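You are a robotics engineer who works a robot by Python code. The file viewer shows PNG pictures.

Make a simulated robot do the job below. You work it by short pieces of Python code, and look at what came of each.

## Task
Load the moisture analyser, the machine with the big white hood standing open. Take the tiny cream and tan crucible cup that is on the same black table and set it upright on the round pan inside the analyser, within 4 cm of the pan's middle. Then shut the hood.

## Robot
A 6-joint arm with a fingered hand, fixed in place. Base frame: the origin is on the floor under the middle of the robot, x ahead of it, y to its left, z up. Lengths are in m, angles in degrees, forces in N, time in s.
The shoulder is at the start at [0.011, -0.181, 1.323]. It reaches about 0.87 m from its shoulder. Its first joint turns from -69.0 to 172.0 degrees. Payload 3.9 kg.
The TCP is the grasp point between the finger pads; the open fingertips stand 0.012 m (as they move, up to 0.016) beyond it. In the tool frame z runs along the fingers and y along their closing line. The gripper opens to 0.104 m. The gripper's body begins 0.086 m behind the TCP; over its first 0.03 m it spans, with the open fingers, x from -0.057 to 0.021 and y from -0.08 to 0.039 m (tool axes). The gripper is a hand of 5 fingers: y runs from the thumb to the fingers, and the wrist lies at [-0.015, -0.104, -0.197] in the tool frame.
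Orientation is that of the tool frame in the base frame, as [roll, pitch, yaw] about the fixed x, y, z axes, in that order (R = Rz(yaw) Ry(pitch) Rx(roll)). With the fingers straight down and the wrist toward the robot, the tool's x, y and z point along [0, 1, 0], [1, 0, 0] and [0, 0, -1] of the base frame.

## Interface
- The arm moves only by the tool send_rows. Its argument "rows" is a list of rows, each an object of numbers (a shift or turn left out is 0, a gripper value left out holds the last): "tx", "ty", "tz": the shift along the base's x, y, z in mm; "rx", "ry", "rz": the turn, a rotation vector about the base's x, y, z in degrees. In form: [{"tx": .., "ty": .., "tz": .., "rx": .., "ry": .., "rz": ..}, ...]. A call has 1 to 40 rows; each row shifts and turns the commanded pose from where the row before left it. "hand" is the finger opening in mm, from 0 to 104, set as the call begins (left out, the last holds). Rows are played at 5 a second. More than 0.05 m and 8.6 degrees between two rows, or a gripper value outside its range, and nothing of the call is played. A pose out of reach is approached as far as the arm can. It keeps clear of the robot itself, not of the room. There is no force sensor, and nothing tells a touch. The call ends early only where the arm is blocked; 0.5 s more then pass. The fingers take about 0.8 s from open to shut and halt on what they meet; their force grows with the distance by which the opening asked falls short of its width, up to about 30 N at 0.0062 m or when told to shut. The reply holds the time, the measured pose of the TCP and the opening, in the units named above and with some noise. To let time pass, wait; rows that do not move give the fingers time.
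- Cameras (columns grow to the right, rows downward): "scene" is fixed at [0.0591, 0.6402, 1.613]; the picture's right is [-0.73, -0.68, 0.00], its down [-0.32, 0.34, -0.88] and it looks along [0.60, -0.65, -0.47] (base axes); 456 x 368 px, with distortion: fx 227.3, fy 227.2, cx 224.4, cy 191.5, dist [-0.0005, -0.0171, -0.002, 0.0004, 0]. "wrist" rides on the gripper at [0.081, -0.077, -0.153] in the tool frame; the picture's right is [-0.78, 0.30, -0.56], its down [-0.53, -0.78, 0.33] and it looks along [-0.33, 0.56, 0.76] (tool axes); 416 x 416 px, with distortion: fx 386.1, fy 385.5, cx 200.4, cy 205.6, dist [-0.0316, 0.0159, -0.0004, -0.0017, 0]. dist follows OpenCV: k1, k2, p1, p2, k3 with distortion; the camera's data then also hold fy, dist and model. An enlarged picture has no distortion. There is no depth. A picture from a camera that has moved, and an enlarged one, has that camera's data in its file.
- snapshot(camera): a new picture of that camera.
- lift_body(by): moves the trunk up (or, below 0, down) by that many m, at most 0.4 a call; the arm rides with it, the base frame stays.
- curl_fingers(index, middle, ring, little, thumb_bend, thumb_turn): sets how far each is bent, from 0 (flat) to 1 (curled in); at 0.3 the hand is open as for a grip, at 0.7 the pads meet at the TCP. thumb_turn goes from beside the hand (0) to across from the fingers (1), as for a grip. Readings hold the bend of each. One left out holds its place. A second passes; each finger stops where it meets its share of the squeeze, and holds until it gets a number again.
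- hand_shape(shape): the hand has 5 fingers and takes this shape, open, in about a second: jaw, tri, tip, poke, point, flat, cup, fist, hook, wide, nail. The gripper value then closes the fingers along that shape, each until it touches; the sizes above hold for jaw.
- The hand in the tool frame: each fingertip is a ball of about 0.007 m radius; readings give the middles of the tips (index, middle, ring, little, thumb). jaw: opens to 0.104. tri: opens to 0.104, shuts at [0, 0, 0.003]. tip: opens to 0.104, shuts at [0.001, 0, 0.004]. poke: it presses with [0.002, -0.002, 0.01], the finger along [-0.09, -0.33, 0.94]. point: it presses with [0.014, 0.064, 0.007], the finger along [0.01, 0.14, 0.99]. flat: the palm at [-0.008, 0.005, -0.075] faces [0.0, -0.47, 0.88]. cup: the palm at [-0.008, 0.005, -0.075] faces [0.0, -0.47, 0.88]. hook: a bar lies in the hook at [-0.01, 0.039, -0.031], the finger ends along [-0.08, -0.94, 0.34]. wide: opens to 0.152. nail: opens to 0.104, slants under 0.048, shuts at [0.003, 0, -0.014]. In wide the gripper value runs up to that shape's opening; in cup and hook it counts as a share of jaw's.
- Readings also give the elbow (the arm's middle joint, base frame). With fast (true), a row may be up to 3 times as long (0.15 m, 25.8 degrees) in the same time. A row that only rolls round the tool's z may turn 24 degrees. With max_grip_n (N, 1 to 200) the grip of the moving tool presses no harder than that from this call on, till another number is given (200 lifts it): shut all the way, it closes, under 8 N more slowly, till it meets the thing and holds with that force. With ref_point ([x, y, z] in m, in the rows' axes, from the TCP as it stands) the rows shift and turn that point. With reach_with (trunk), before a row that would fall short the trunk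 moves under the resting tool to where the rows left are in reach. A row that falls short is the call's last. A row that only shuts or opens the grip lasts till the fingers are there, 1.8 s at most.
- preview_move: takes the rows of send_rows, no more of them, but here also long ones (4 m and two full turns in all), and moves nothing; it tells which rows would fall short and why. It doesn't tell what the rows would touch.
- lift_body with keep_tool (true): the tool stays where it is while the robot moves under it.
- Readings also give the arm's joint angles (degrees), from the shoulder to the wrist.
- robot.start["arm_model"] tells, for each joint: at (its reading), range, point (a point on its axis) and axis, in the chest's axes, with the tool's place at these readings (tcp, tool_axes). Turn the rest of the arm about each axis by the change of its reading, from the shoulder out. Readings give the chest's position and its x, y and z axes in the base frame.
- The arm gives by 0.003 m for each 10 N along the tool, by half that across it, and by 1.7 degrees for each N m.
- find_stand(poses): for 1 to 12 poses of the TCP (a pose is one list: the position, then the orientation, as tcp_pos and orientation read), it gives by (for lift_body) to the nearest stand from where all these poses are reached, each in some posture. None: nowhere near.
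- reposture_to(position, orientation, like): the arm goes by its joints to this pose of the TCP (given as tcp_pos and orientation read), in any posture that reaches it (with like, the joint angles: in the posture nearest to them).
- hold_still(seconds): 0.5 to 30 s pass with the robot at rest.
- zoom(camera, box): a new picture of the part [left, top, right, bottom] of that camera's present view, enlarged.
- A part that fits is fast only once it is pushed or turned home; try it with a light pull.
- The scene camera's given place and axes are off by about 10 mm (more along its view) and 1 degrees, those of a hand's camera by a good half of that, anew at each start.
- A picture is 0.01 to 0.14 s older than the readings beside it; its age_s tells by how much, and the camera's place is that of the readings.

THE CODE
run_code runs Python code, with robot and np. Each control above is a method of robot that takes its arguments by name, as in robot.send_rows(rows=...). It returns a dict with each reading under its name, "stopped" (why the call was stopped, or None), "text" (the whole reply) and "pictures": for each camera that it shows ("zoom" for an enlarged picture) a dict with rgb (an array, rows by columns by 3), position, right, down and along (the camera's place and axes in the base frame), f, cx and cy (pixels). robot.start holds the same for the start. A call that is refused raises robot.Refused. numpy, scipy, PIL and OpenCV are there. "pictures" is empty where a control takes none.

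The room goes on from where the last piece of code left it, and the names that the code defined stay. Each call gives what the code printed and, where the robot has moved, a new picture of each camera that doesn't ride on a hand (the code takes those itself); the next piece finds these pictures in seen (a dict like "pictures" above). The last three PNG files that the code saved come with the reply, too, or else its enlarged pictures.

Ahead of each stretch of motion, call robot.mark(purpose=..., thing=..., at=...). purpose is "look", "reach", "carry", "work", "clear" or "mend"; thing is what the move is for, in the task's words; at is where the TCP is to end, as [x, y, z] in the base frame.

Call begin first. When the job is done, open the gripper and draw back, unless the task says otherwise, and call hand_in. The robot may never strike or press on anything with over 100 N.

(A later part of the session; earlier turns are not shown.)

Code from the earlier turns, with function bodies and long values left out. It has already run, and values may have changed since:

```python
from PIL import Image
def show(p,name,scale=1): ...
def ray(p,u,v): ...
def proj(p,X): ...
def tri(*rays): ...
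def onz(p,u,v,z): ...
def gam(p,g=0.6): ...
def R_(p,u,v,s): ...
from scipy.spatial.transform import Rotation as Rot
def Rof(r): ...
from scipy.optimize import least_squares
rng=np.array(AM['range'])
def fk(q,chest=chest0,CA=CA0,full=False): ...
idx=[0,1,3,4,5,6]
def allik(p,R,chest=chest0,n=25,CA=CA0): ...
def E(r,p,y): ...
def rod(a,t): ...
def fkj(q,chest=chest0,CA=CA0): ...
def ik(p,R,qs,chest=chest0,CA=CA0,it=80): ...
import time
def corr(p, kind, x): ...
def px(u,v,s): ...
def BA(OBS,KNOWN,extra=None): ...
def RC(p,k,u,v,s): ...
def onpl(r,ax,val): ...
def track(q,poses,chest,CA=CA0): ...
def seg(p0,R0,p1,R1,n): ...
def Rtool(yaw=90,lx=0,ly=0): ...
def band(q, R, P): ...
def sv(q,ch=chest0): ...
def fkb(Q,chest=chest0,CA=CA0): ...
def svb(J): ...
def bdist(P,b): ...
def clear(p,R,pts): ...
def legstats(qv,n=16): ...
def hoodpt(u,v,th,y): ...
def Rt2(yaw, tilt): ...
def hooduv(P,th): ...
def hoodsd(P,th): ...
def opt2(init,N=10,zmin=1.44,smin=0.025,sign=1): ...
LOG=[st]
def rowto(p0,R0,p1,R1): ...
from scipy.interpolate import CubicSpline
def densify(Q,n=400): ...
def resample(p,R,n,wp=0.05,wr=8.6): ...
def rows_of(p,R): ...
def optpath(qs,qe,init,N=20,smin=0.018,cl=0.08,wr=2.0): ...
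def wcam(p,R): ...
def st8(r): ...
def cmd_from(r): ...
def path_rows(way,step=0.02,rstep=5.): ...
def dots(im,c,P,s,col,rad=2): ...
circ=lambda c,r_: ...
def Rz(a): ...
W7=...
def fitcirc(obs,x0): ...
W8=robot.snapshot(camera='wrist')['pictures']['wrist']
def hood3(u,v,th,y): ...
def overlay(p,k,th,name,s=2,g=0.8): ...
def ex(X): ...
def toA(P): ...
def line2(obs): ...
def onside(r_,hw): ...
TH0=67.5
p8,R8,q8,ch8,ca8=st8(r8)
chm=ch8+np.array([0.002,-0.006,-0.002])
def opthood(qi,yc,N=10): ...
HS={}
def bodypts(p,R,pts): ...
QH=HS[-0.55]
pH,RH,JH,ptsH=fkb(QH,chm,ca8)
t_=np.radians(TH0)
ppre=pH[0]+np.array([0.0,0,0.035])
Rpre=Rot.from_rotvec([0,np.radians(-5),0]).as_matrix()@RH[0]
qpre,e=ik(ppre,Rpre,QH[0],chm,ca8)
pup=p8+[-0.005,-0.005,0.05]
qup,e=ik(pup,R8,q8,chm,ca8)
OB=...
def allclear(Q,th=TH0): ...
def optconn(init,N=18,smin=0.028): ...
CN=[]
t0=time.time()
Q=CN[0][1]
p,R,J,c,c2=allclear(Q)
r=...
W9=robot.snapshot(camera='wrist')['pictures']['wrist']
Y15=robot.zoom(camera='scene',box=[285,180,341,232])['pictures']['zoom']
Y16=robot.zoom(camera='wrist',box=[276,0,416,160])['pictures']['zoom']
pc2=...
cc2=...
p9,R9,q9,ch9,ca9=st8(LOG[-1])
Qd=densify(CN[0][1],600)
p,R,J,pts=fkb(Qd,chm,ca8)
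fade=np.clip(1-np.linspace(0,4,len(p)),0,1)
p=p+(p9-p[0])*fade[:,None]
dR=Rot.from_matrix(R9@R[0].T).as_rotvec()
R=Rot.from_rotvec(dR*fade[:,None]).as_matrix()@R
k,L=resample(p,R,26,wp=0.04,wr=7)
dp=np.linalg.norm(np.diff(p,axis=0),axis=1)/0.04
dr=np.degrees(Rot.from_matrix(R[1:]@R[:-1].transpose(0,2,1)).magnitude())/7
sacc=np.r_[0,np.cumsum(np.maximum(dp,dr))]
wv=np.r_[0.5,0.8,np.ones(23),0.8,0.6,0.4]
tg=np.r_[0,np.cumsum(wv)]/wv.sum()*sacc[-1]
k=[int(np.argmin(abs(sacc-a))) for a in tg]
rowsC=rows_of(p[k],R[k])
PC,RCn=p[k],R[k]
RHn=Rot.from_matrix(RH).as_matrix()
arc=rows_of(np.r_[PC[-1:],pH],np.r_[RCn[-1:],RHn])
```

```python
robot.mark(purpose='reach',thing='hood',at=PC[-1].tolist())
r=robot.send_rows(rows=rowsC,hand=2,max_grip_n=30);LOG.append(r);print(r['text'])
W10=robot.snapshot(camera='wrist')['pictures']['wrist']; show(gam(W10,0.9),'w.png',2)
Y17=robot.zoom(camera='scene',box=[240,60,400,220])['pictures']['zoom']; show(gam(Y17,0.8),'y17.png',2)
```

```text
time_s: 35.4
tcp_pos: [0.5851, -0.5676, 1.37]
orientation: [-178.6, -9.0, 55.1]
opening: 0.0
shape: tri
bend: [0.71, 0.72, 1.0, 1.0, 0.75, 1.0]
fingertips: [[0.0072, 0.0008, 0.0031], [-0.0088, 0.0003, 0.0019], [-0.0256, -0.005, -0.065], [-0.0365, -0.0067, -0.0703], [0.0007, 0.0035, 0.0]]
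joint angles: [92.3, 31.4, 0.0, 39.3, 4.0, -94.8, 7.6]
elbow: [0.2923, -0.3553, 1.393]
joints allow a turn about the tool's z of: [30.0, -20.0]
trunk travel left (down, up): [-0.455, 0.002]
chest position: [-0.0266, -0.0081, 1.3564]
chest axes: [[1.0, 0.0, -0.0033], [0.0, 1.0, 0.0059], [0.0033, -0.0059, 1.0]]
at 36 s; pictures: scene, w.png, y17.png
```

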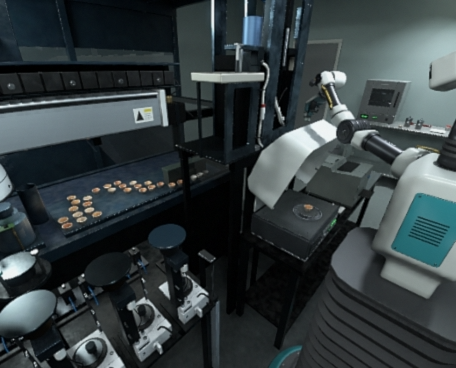

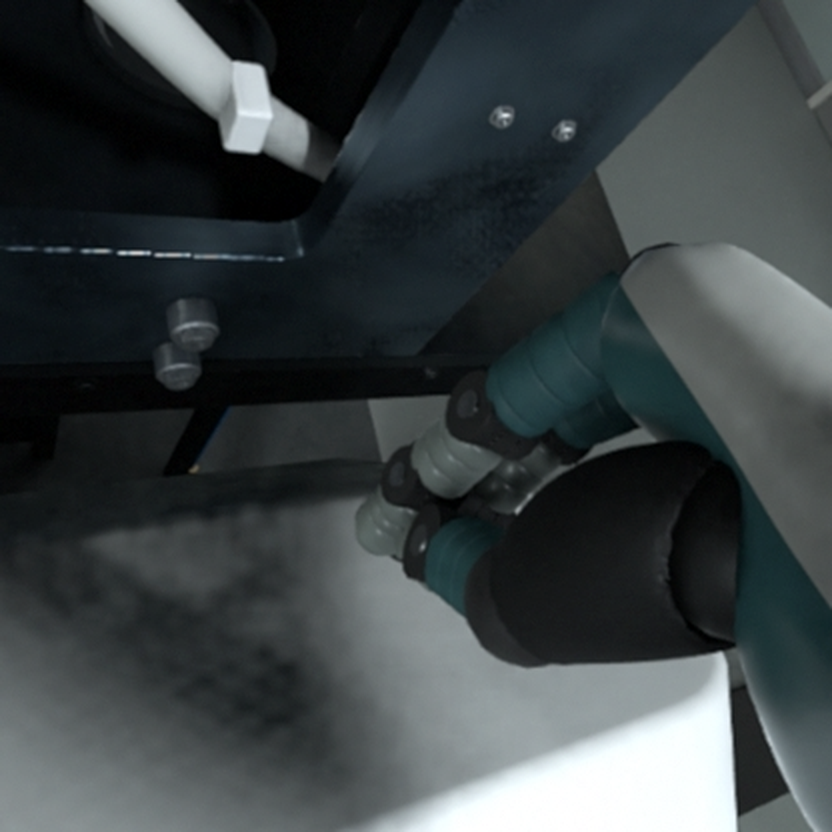

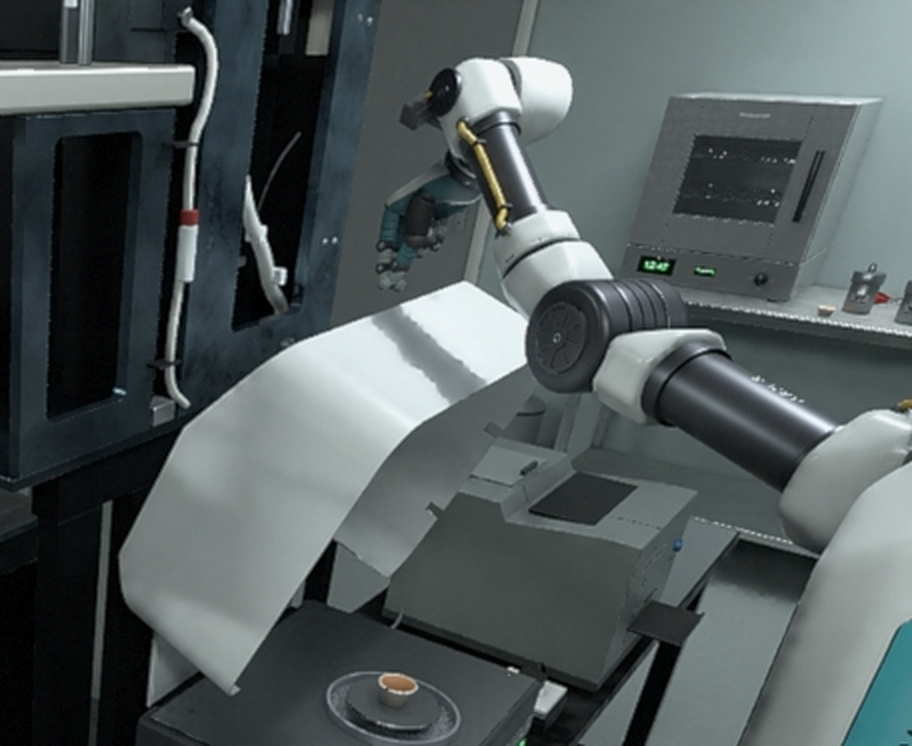

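```python
from scipy.spatial.transform import RotationSpline
thH=np.linspace(TH0,0,10)
csH=CubicSpline(-thH,pH);rsH=RotationSpline(-thH,Rot.from_matrix(RHn))
offH=np.array([0.0,0.0,0.0])
def arcpose(th): return csH(-th)+offH,rsH(-th).as_matrix()
p0,R0=cmd_from(LOG[-1])
pa,Ra_=arcpose(66.5);pb,Rb=arcpose(64.0)
way=[(p0,R0),(np.array([0.585,-0.569,1.345]),arcpose(67.5)[1]),(pa,Ra_),(pb,Rb)]
rows=path_rows(way,step=0.008,rstep=3)
pre=robot.preview_move(rows=rows)['text'];print(len(rows),pre)
if pre.startswith('every'):
    robot.mark(purpose='work',thing='hood',at=[0.37,-0.569,1.07])
    r=robot.send_rows(rows=rows);LOG.append(r);print(pb,r['text'])
    W11=robot.snapshot(camera='wrist')['pictures']['wrist']; show(gam(W11,0.9),'w.png',2)
    Y18=robot.zoom(camera='scene',box=[240,60,400,220])['pictures']['zoom']; show(gam(Y18,0.8),'y18.png',2)
    d=np.abs(Y18['rgb'].astype(int)-Y17['rgb']).astype(np.uint8);Image.fromarray(np.clip(d.astype(int)*3,0,255).astype(np.uint8)).resize((912,746)).save('d.png')
```

```text
8 every row is in reach
fingertips at the last pose, as now bent (base frame): [[0.567, -0.561, 1.324], [0.556, -0.577, 1.322], [0.546, -0.601, 1.385], [0.538, -0.61, 1.389], [0.565, -0.57, 1.325]]
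[ 0.5648 -0.569   1.3269] time_s: 40.9
tcp_pos: [0.5621, -0.569, 1.3249]
orientation: [-172.7, -9.8, 56.5]
opening: 0.0
shape: tri
bend: [0.71, 0.74, 1.0, 1.0, 0.74, 1.0]
fingertips: [[0.0072, 0.0008, 0.0031], [-0.0097, -0.0046, -0.0015], [-0.0249, -0.0048, -0.0648], [-0.0365, -0.0067, -0.0703], [-0.0005, 0.0067, -0.0016]]
joint angles: [85.1, 34.8, 0.0, 45.3, 11.5, -100.6, 7.4]
elbow: [0.2836, -0.3715, 1.3603]
joints allow a turn about the tool's z of: [40.0, -20.0]
trunk travel left (down, up): [-0.455, 0.002]
chest position: [-0.0266, -0.0083, 1.3564]
chest axes: [[1.0, 0.0, -0.0033], [0.0, 1.0, 0.006], [0.0033, -0.006, 1.0]]
at 41 s; pictures: scene, w.png, y18.png, d.png
```

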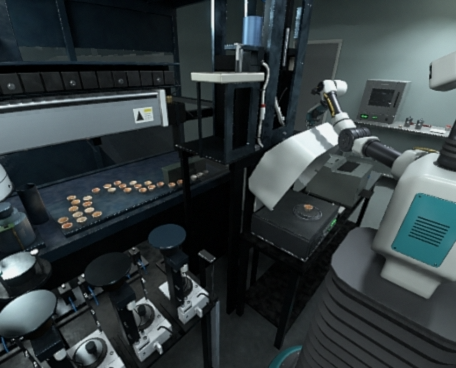

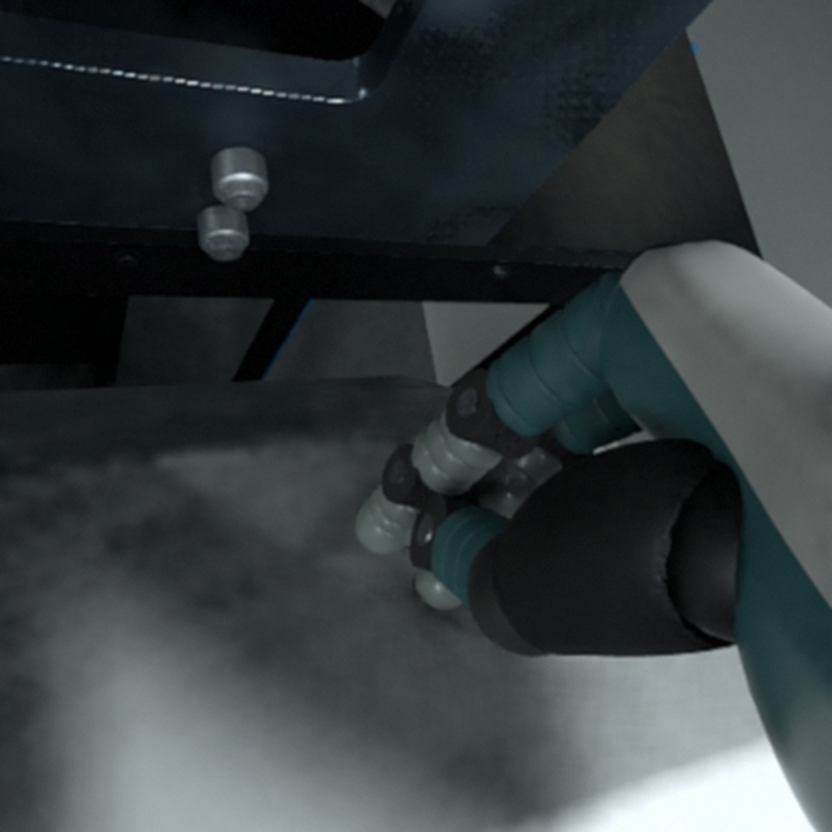

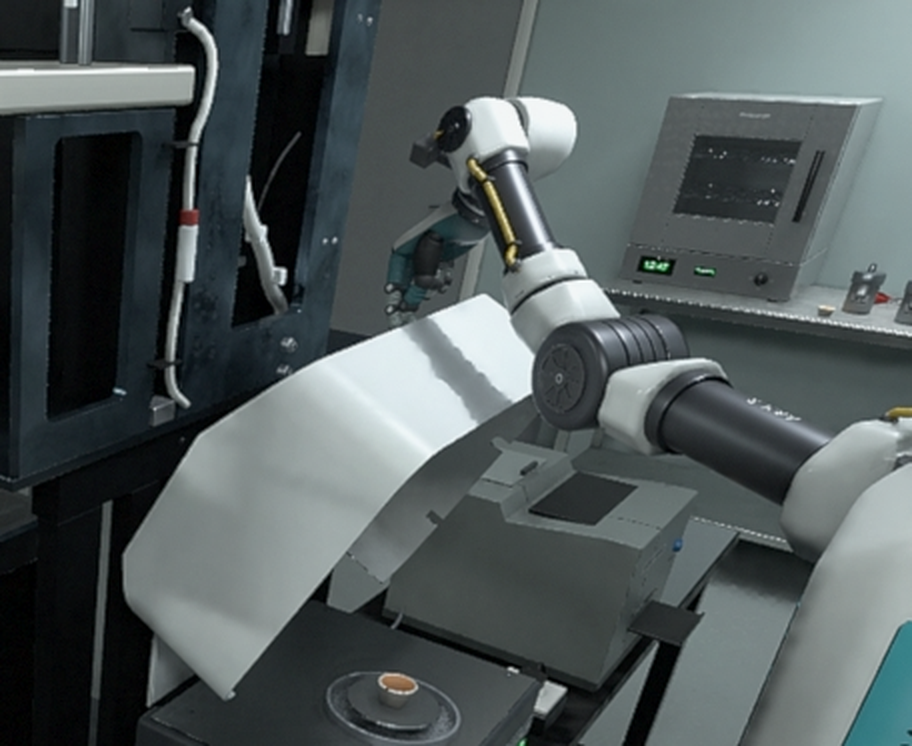

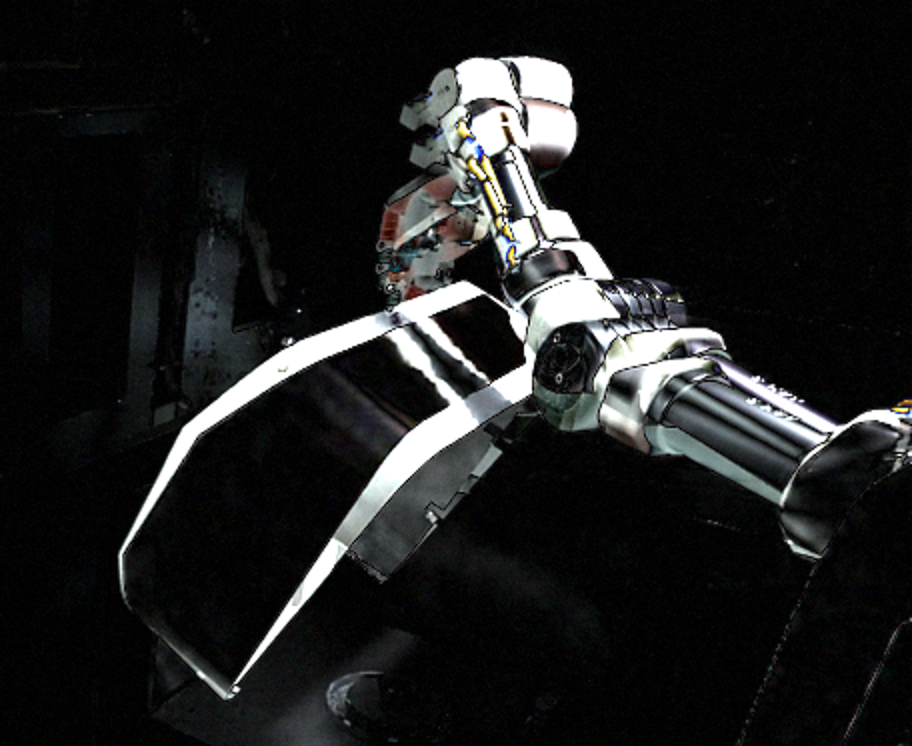

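```python
hinge=np.array([0.662,1.032]);HV=0.132
POLY=np.array([(-0.004,0),(0.366,0),(0.341,0.147),(0.2225,0.191),(0.046,0.191),(-0.004,0.15)])
def hood3(u,v,th,y):
    t=np.radians(th);U=np.array([-np.cos(t),np.sin(t)]);V=np.array([np.sin(t),np.cos(t)])
    a=hinge+u*U+(v-HV)*V; return np.array([a[0]-0.0213*(y+0.57),y,a[1]])
HY=[-0.69,-0.228]
overlay(Y18,'s',62.5,'ov.png')
p0,R0=cmd_from(LOG[-1])
wv=np.r_[0.4,0.7,np.ones(16),0.8,0.6,0.4];ths=64-(64-12)*np.r_[0,np.cumsum(wv)]/wv.sum()
P=np.array([arcpose(t)[0] for t in ths]);Rs=np.array([arcpose(t)[1] for t in ths])
P+=np.linspace(0,1,len(P))[:,None]*np.array([-0.006,0,0.006])
rows=rows_of(P,Rs)
pre=robot.preview_move(rows=rows)['text'];print(len(rows),pre,P[-1])
if pre.startswith('every'):
    robot.mark(purpose='work',thing='hood',at=[0.365,-0.569,1.075])
    r=robot.send_rows(rows=rows);LOG.append(r);print(r['text'])
    W12=robot.snapshot(camera='wrist')['pictures']['wrist']; show(gam(W12,0.9),'w.png',2)
    Y19=robot.zoom(camera='scene',box=[240,140,360,260])['pictures']['zoom']; overlay(Y19,'s',11,'ov2.png',g=0.7)
```

```text
21 every row is in reach
fingertips at the last pose, as now bent (base frame): [[0.378, -0.562, 1.13], [0.365, -0.573, 1.14], [0.378, -0.59, 1.201], [0.371, -0.599, 1.208], [0.38, -0.575, 1.134]] [ 0.3775 -0.5691  1.1354]
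time_s: 49.0
tcp_pos: [0.3752, -0.5692, 1.1341]
orientation: [-160.9, 9.8, 49.3]
opening: 0.0
shape: tri
bend: [0.72, 0.75, 1.0, 1.0, 0.76, 1.0]
fingertips: [[0.0092, -0.0035, 0.0018], [-0.0106, -0.0068, -0.0031], [-0.0257, -0.004, -0.0642], [-0.0365, -0.0067, -0.0703], [-0.0002, 0.0087, -0.0028]]
joint angles: [12.7, 71.6, 0.0, 102.1, 53.6, -101.9, 45.9]
elbow: [0.0641, -0.4937, 1.2605]
joints allow a turn about the tool's z of: [10.0, -10.0]
trunk travel left (down, up): [-0.455, 0.002]
chest position: [-0.0265, -0.0083, 1.3552]
chest axes: [[1.0, 0.0, -0.0026], [0.0, 1.0, 0.0062], [0.0026, -0.0062, 1.0]]
at 49 s; pictures: scene, ov.png, w.png, ov2.png
```

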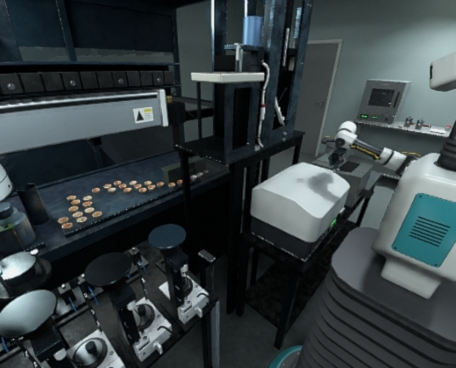

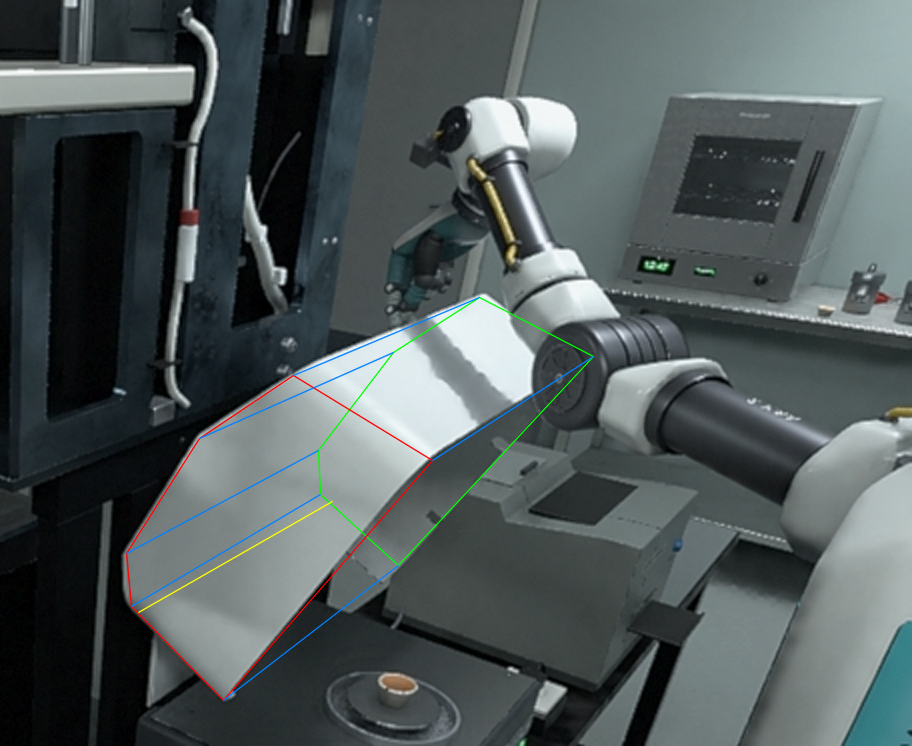

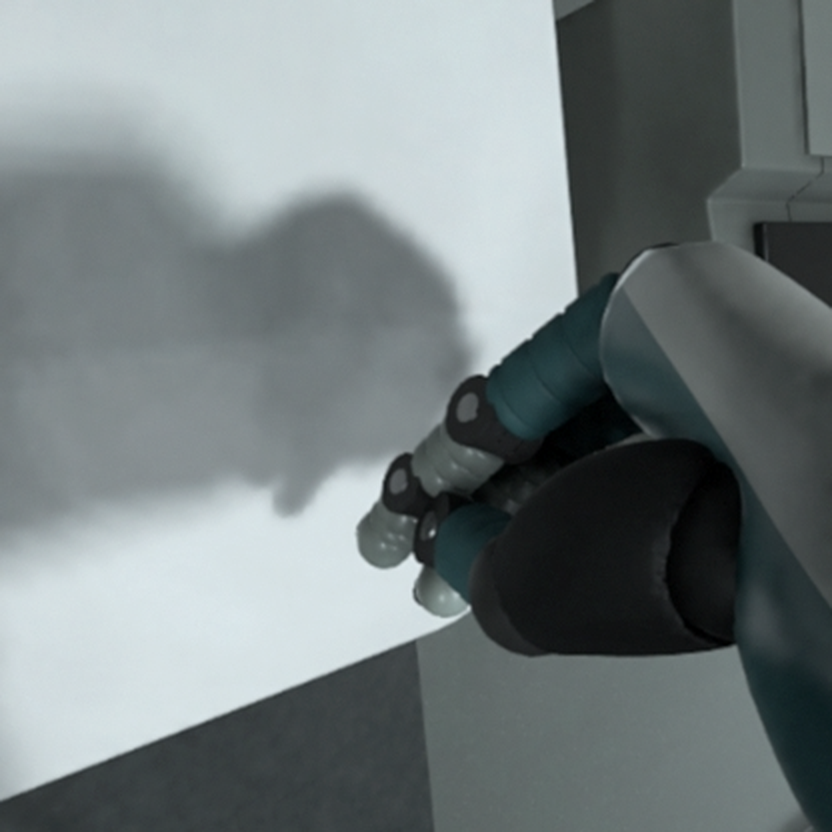

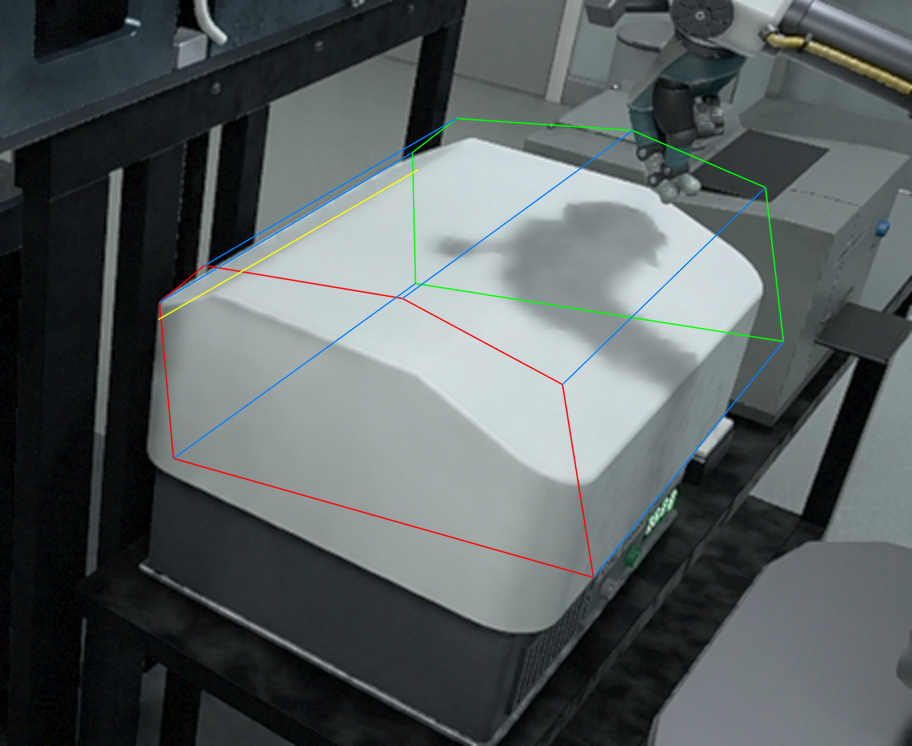

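```python
Y20=robot.zoom(camera='scene',box=[244,195,340,265])['pictures']['zoom']; show(gam(Y20,0.55),'y20.png',2.2)
Y21=robot.zoom(camera='scene',box=[312,205,346,245])['pictures']['zoom']; show(gam(Y21,0.7),'y21.png',2)
overlay(Y19,'s',0,'ov2.png',g=0.7)
```

```text
at 49 s; pictures: y20.png, y21.png, ov2.png
```

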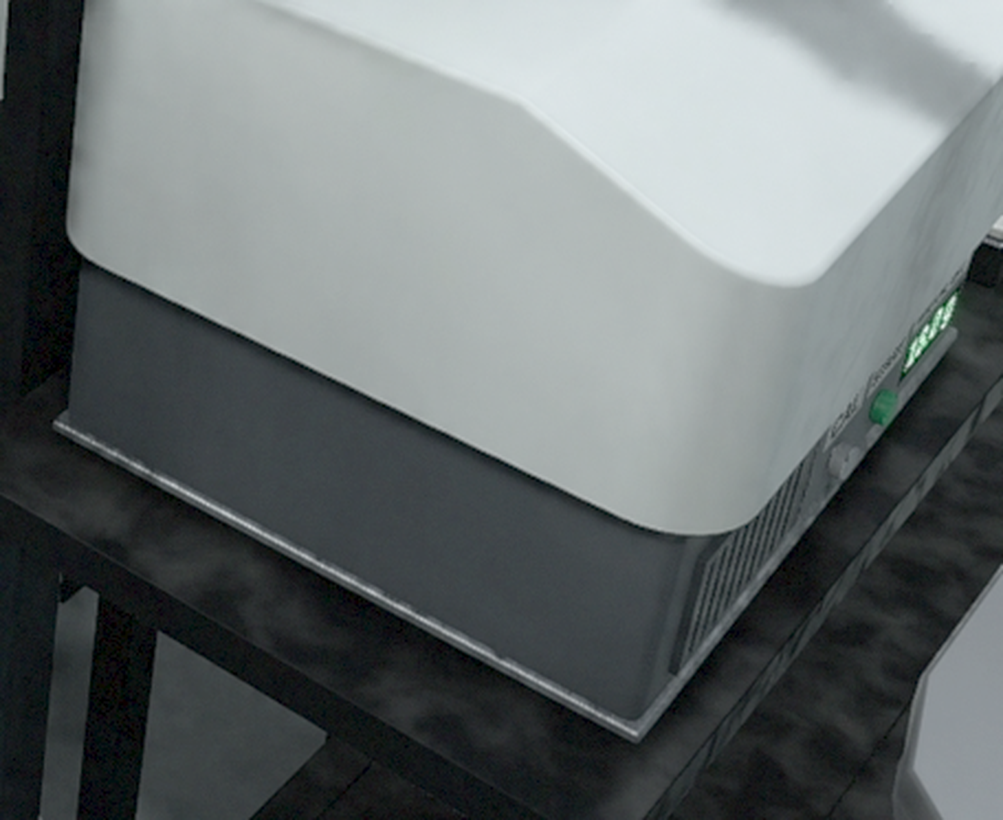

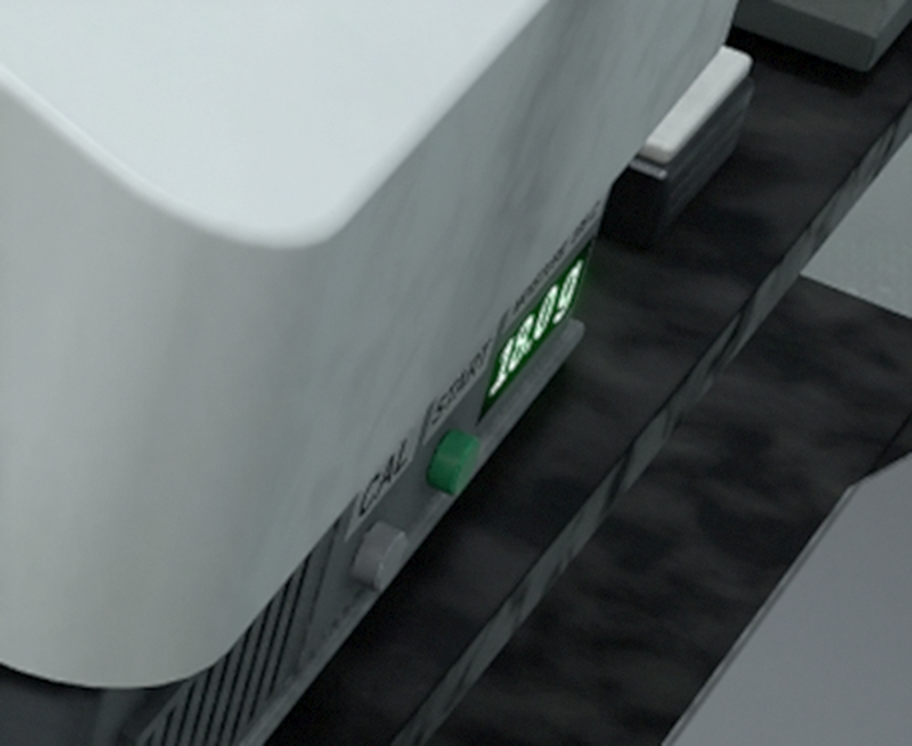

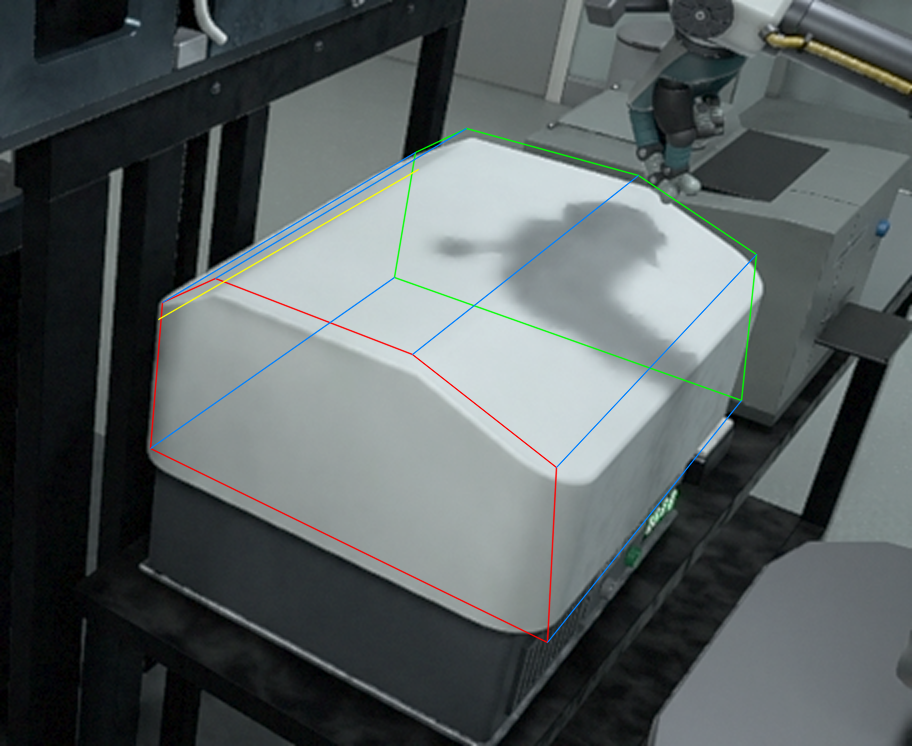

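```python
print('rim',[onside(RC(Y20,'s',u,v,2.2),0.235).round(4).tolist() for u,v in[(120,276),(300,362),(450,437),(600,511)]])
print('foot',[onside(RC(Y20,'s',u,v,2.2),0.222).round(4).tolist() for u,v in[(58,424),(300,557),(630,731)]])
p0,R0=cmd_from(LOG[-1])
for tgt in([0.35,-0.62,1.2],[0.36,-0.66,1.2],[0.375,-0.6,1.22]):
    rows=path_rows([(p0,R0),(np.array(tgt),R0)],step=0.02);pre=robot.preview_move(rows=rows)['text'];print(tgt,pre[:140])
    if pre.startswith('every'):
        robot.mark(purpose='clear',thing='hood',at=tgt)
        r=robot.send_rows(rows=rows,hand=100);LOG.append(r);print(r['text']);break
Y22=robot.zoom(camera='scene',box=[235,115,385,275])['pictures']['zoom']; show(gam(Y22,0.65),'y22.png',2.2)
Y23=robot.zoom(camera='scene',box=[312,205,346,245])['pictures']['zoom']; show(gam(Y23,0.7),'y23.png',1.5)
```

```text
rim [[0.1427, 0.235, 0.8862], [0.0331, 0.235, 0.8863], [-0.0504, 0.235, 0.8844], [-0.1273, 0.235, 0.8833]]
foot [[0.1825, 0.222, 0.7577], [0.0238, 0.222, 0.7549], [-0.1603, 0.222, 0.756]]
[0.35, -0.62, 1.2] would fall short: row 4, 5 (row 4: the arm can't take that pose from this posture; short by 0.018 m and 0.0 degrees; another posture of the 
[0.36, -0.66, 1.2] every row is in reach
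fingertips at the last pose, as now bent (base frame): [[0.362, -0.652, 1.198], [0.349, -0.663, 1.207], [0.363, -0.682
time_s: 50.7
tcp_pos: [0.36, -0.6601, 1.2]
orientation: [-160.7, 10.0, 49.4]
opening: 0.0951
shape: tri
bend: [0.32, 0.32, 0.95, 0.96, 0.34, 0.98]
fingertips: [[0.0092, 0.0574, 0.0026], [-0.0091, 0.0573, 0.004], [-0.0242, -0.0069, -0.0554], [-0.0363, -0.0085, -0.0614], [-0.0008, -0.0577, 0.0019]]
joint angles: [33.3, 68.0, 0.0, 81.9, 44.6, -108.4, 22.6]
elbow: [0.1032, -0.4873, 1.2676]
joints allow a turn about the tool's z of: [20.0, -50.0]
trunk travel left (down, up): [-0.455, 0.002]
chest position: [-0.0266, -0.0085, 1.3552]
chest axes: [[1.0, 0.0, -0.0026], [0.0, 1.0, 0.0063], [0.0026, -0.0063, 1.0]]
at 51 s; pictures: scene, y22.png, y23.png
```

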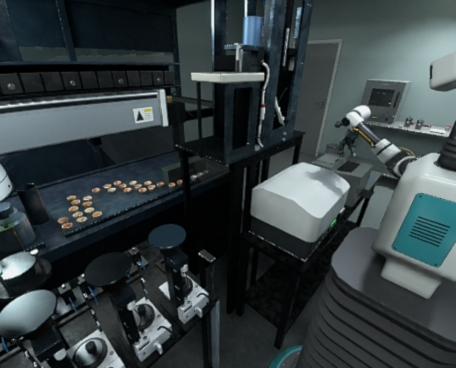

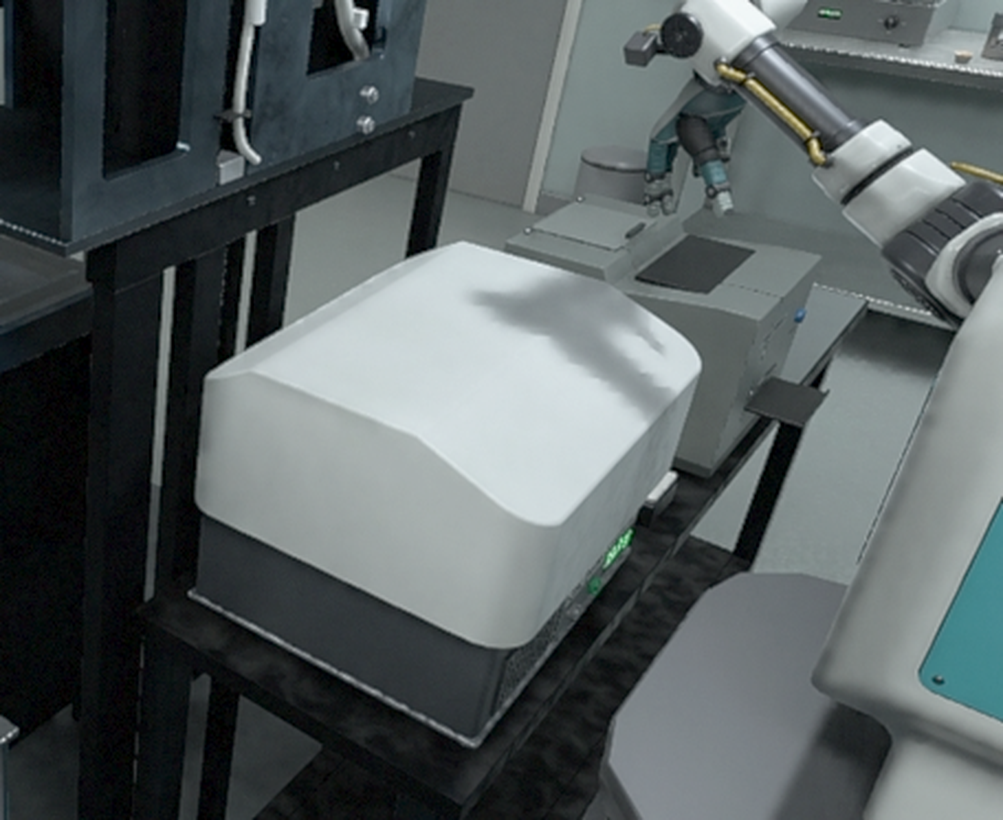

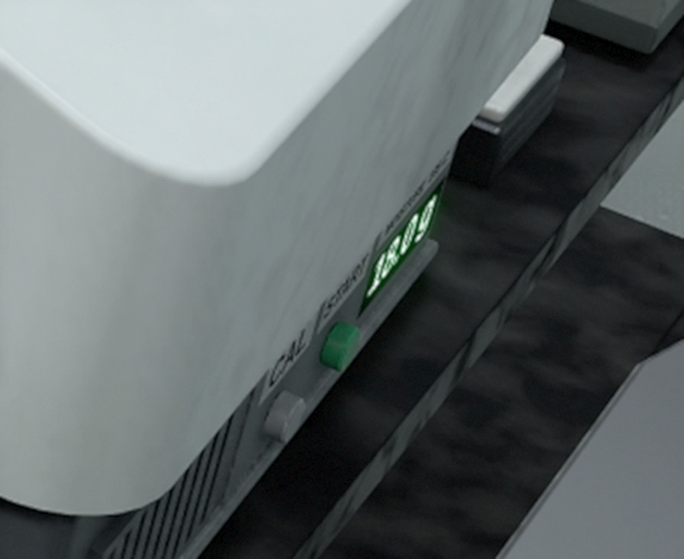

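Request:
hand_in()

```text
Handed in.
```

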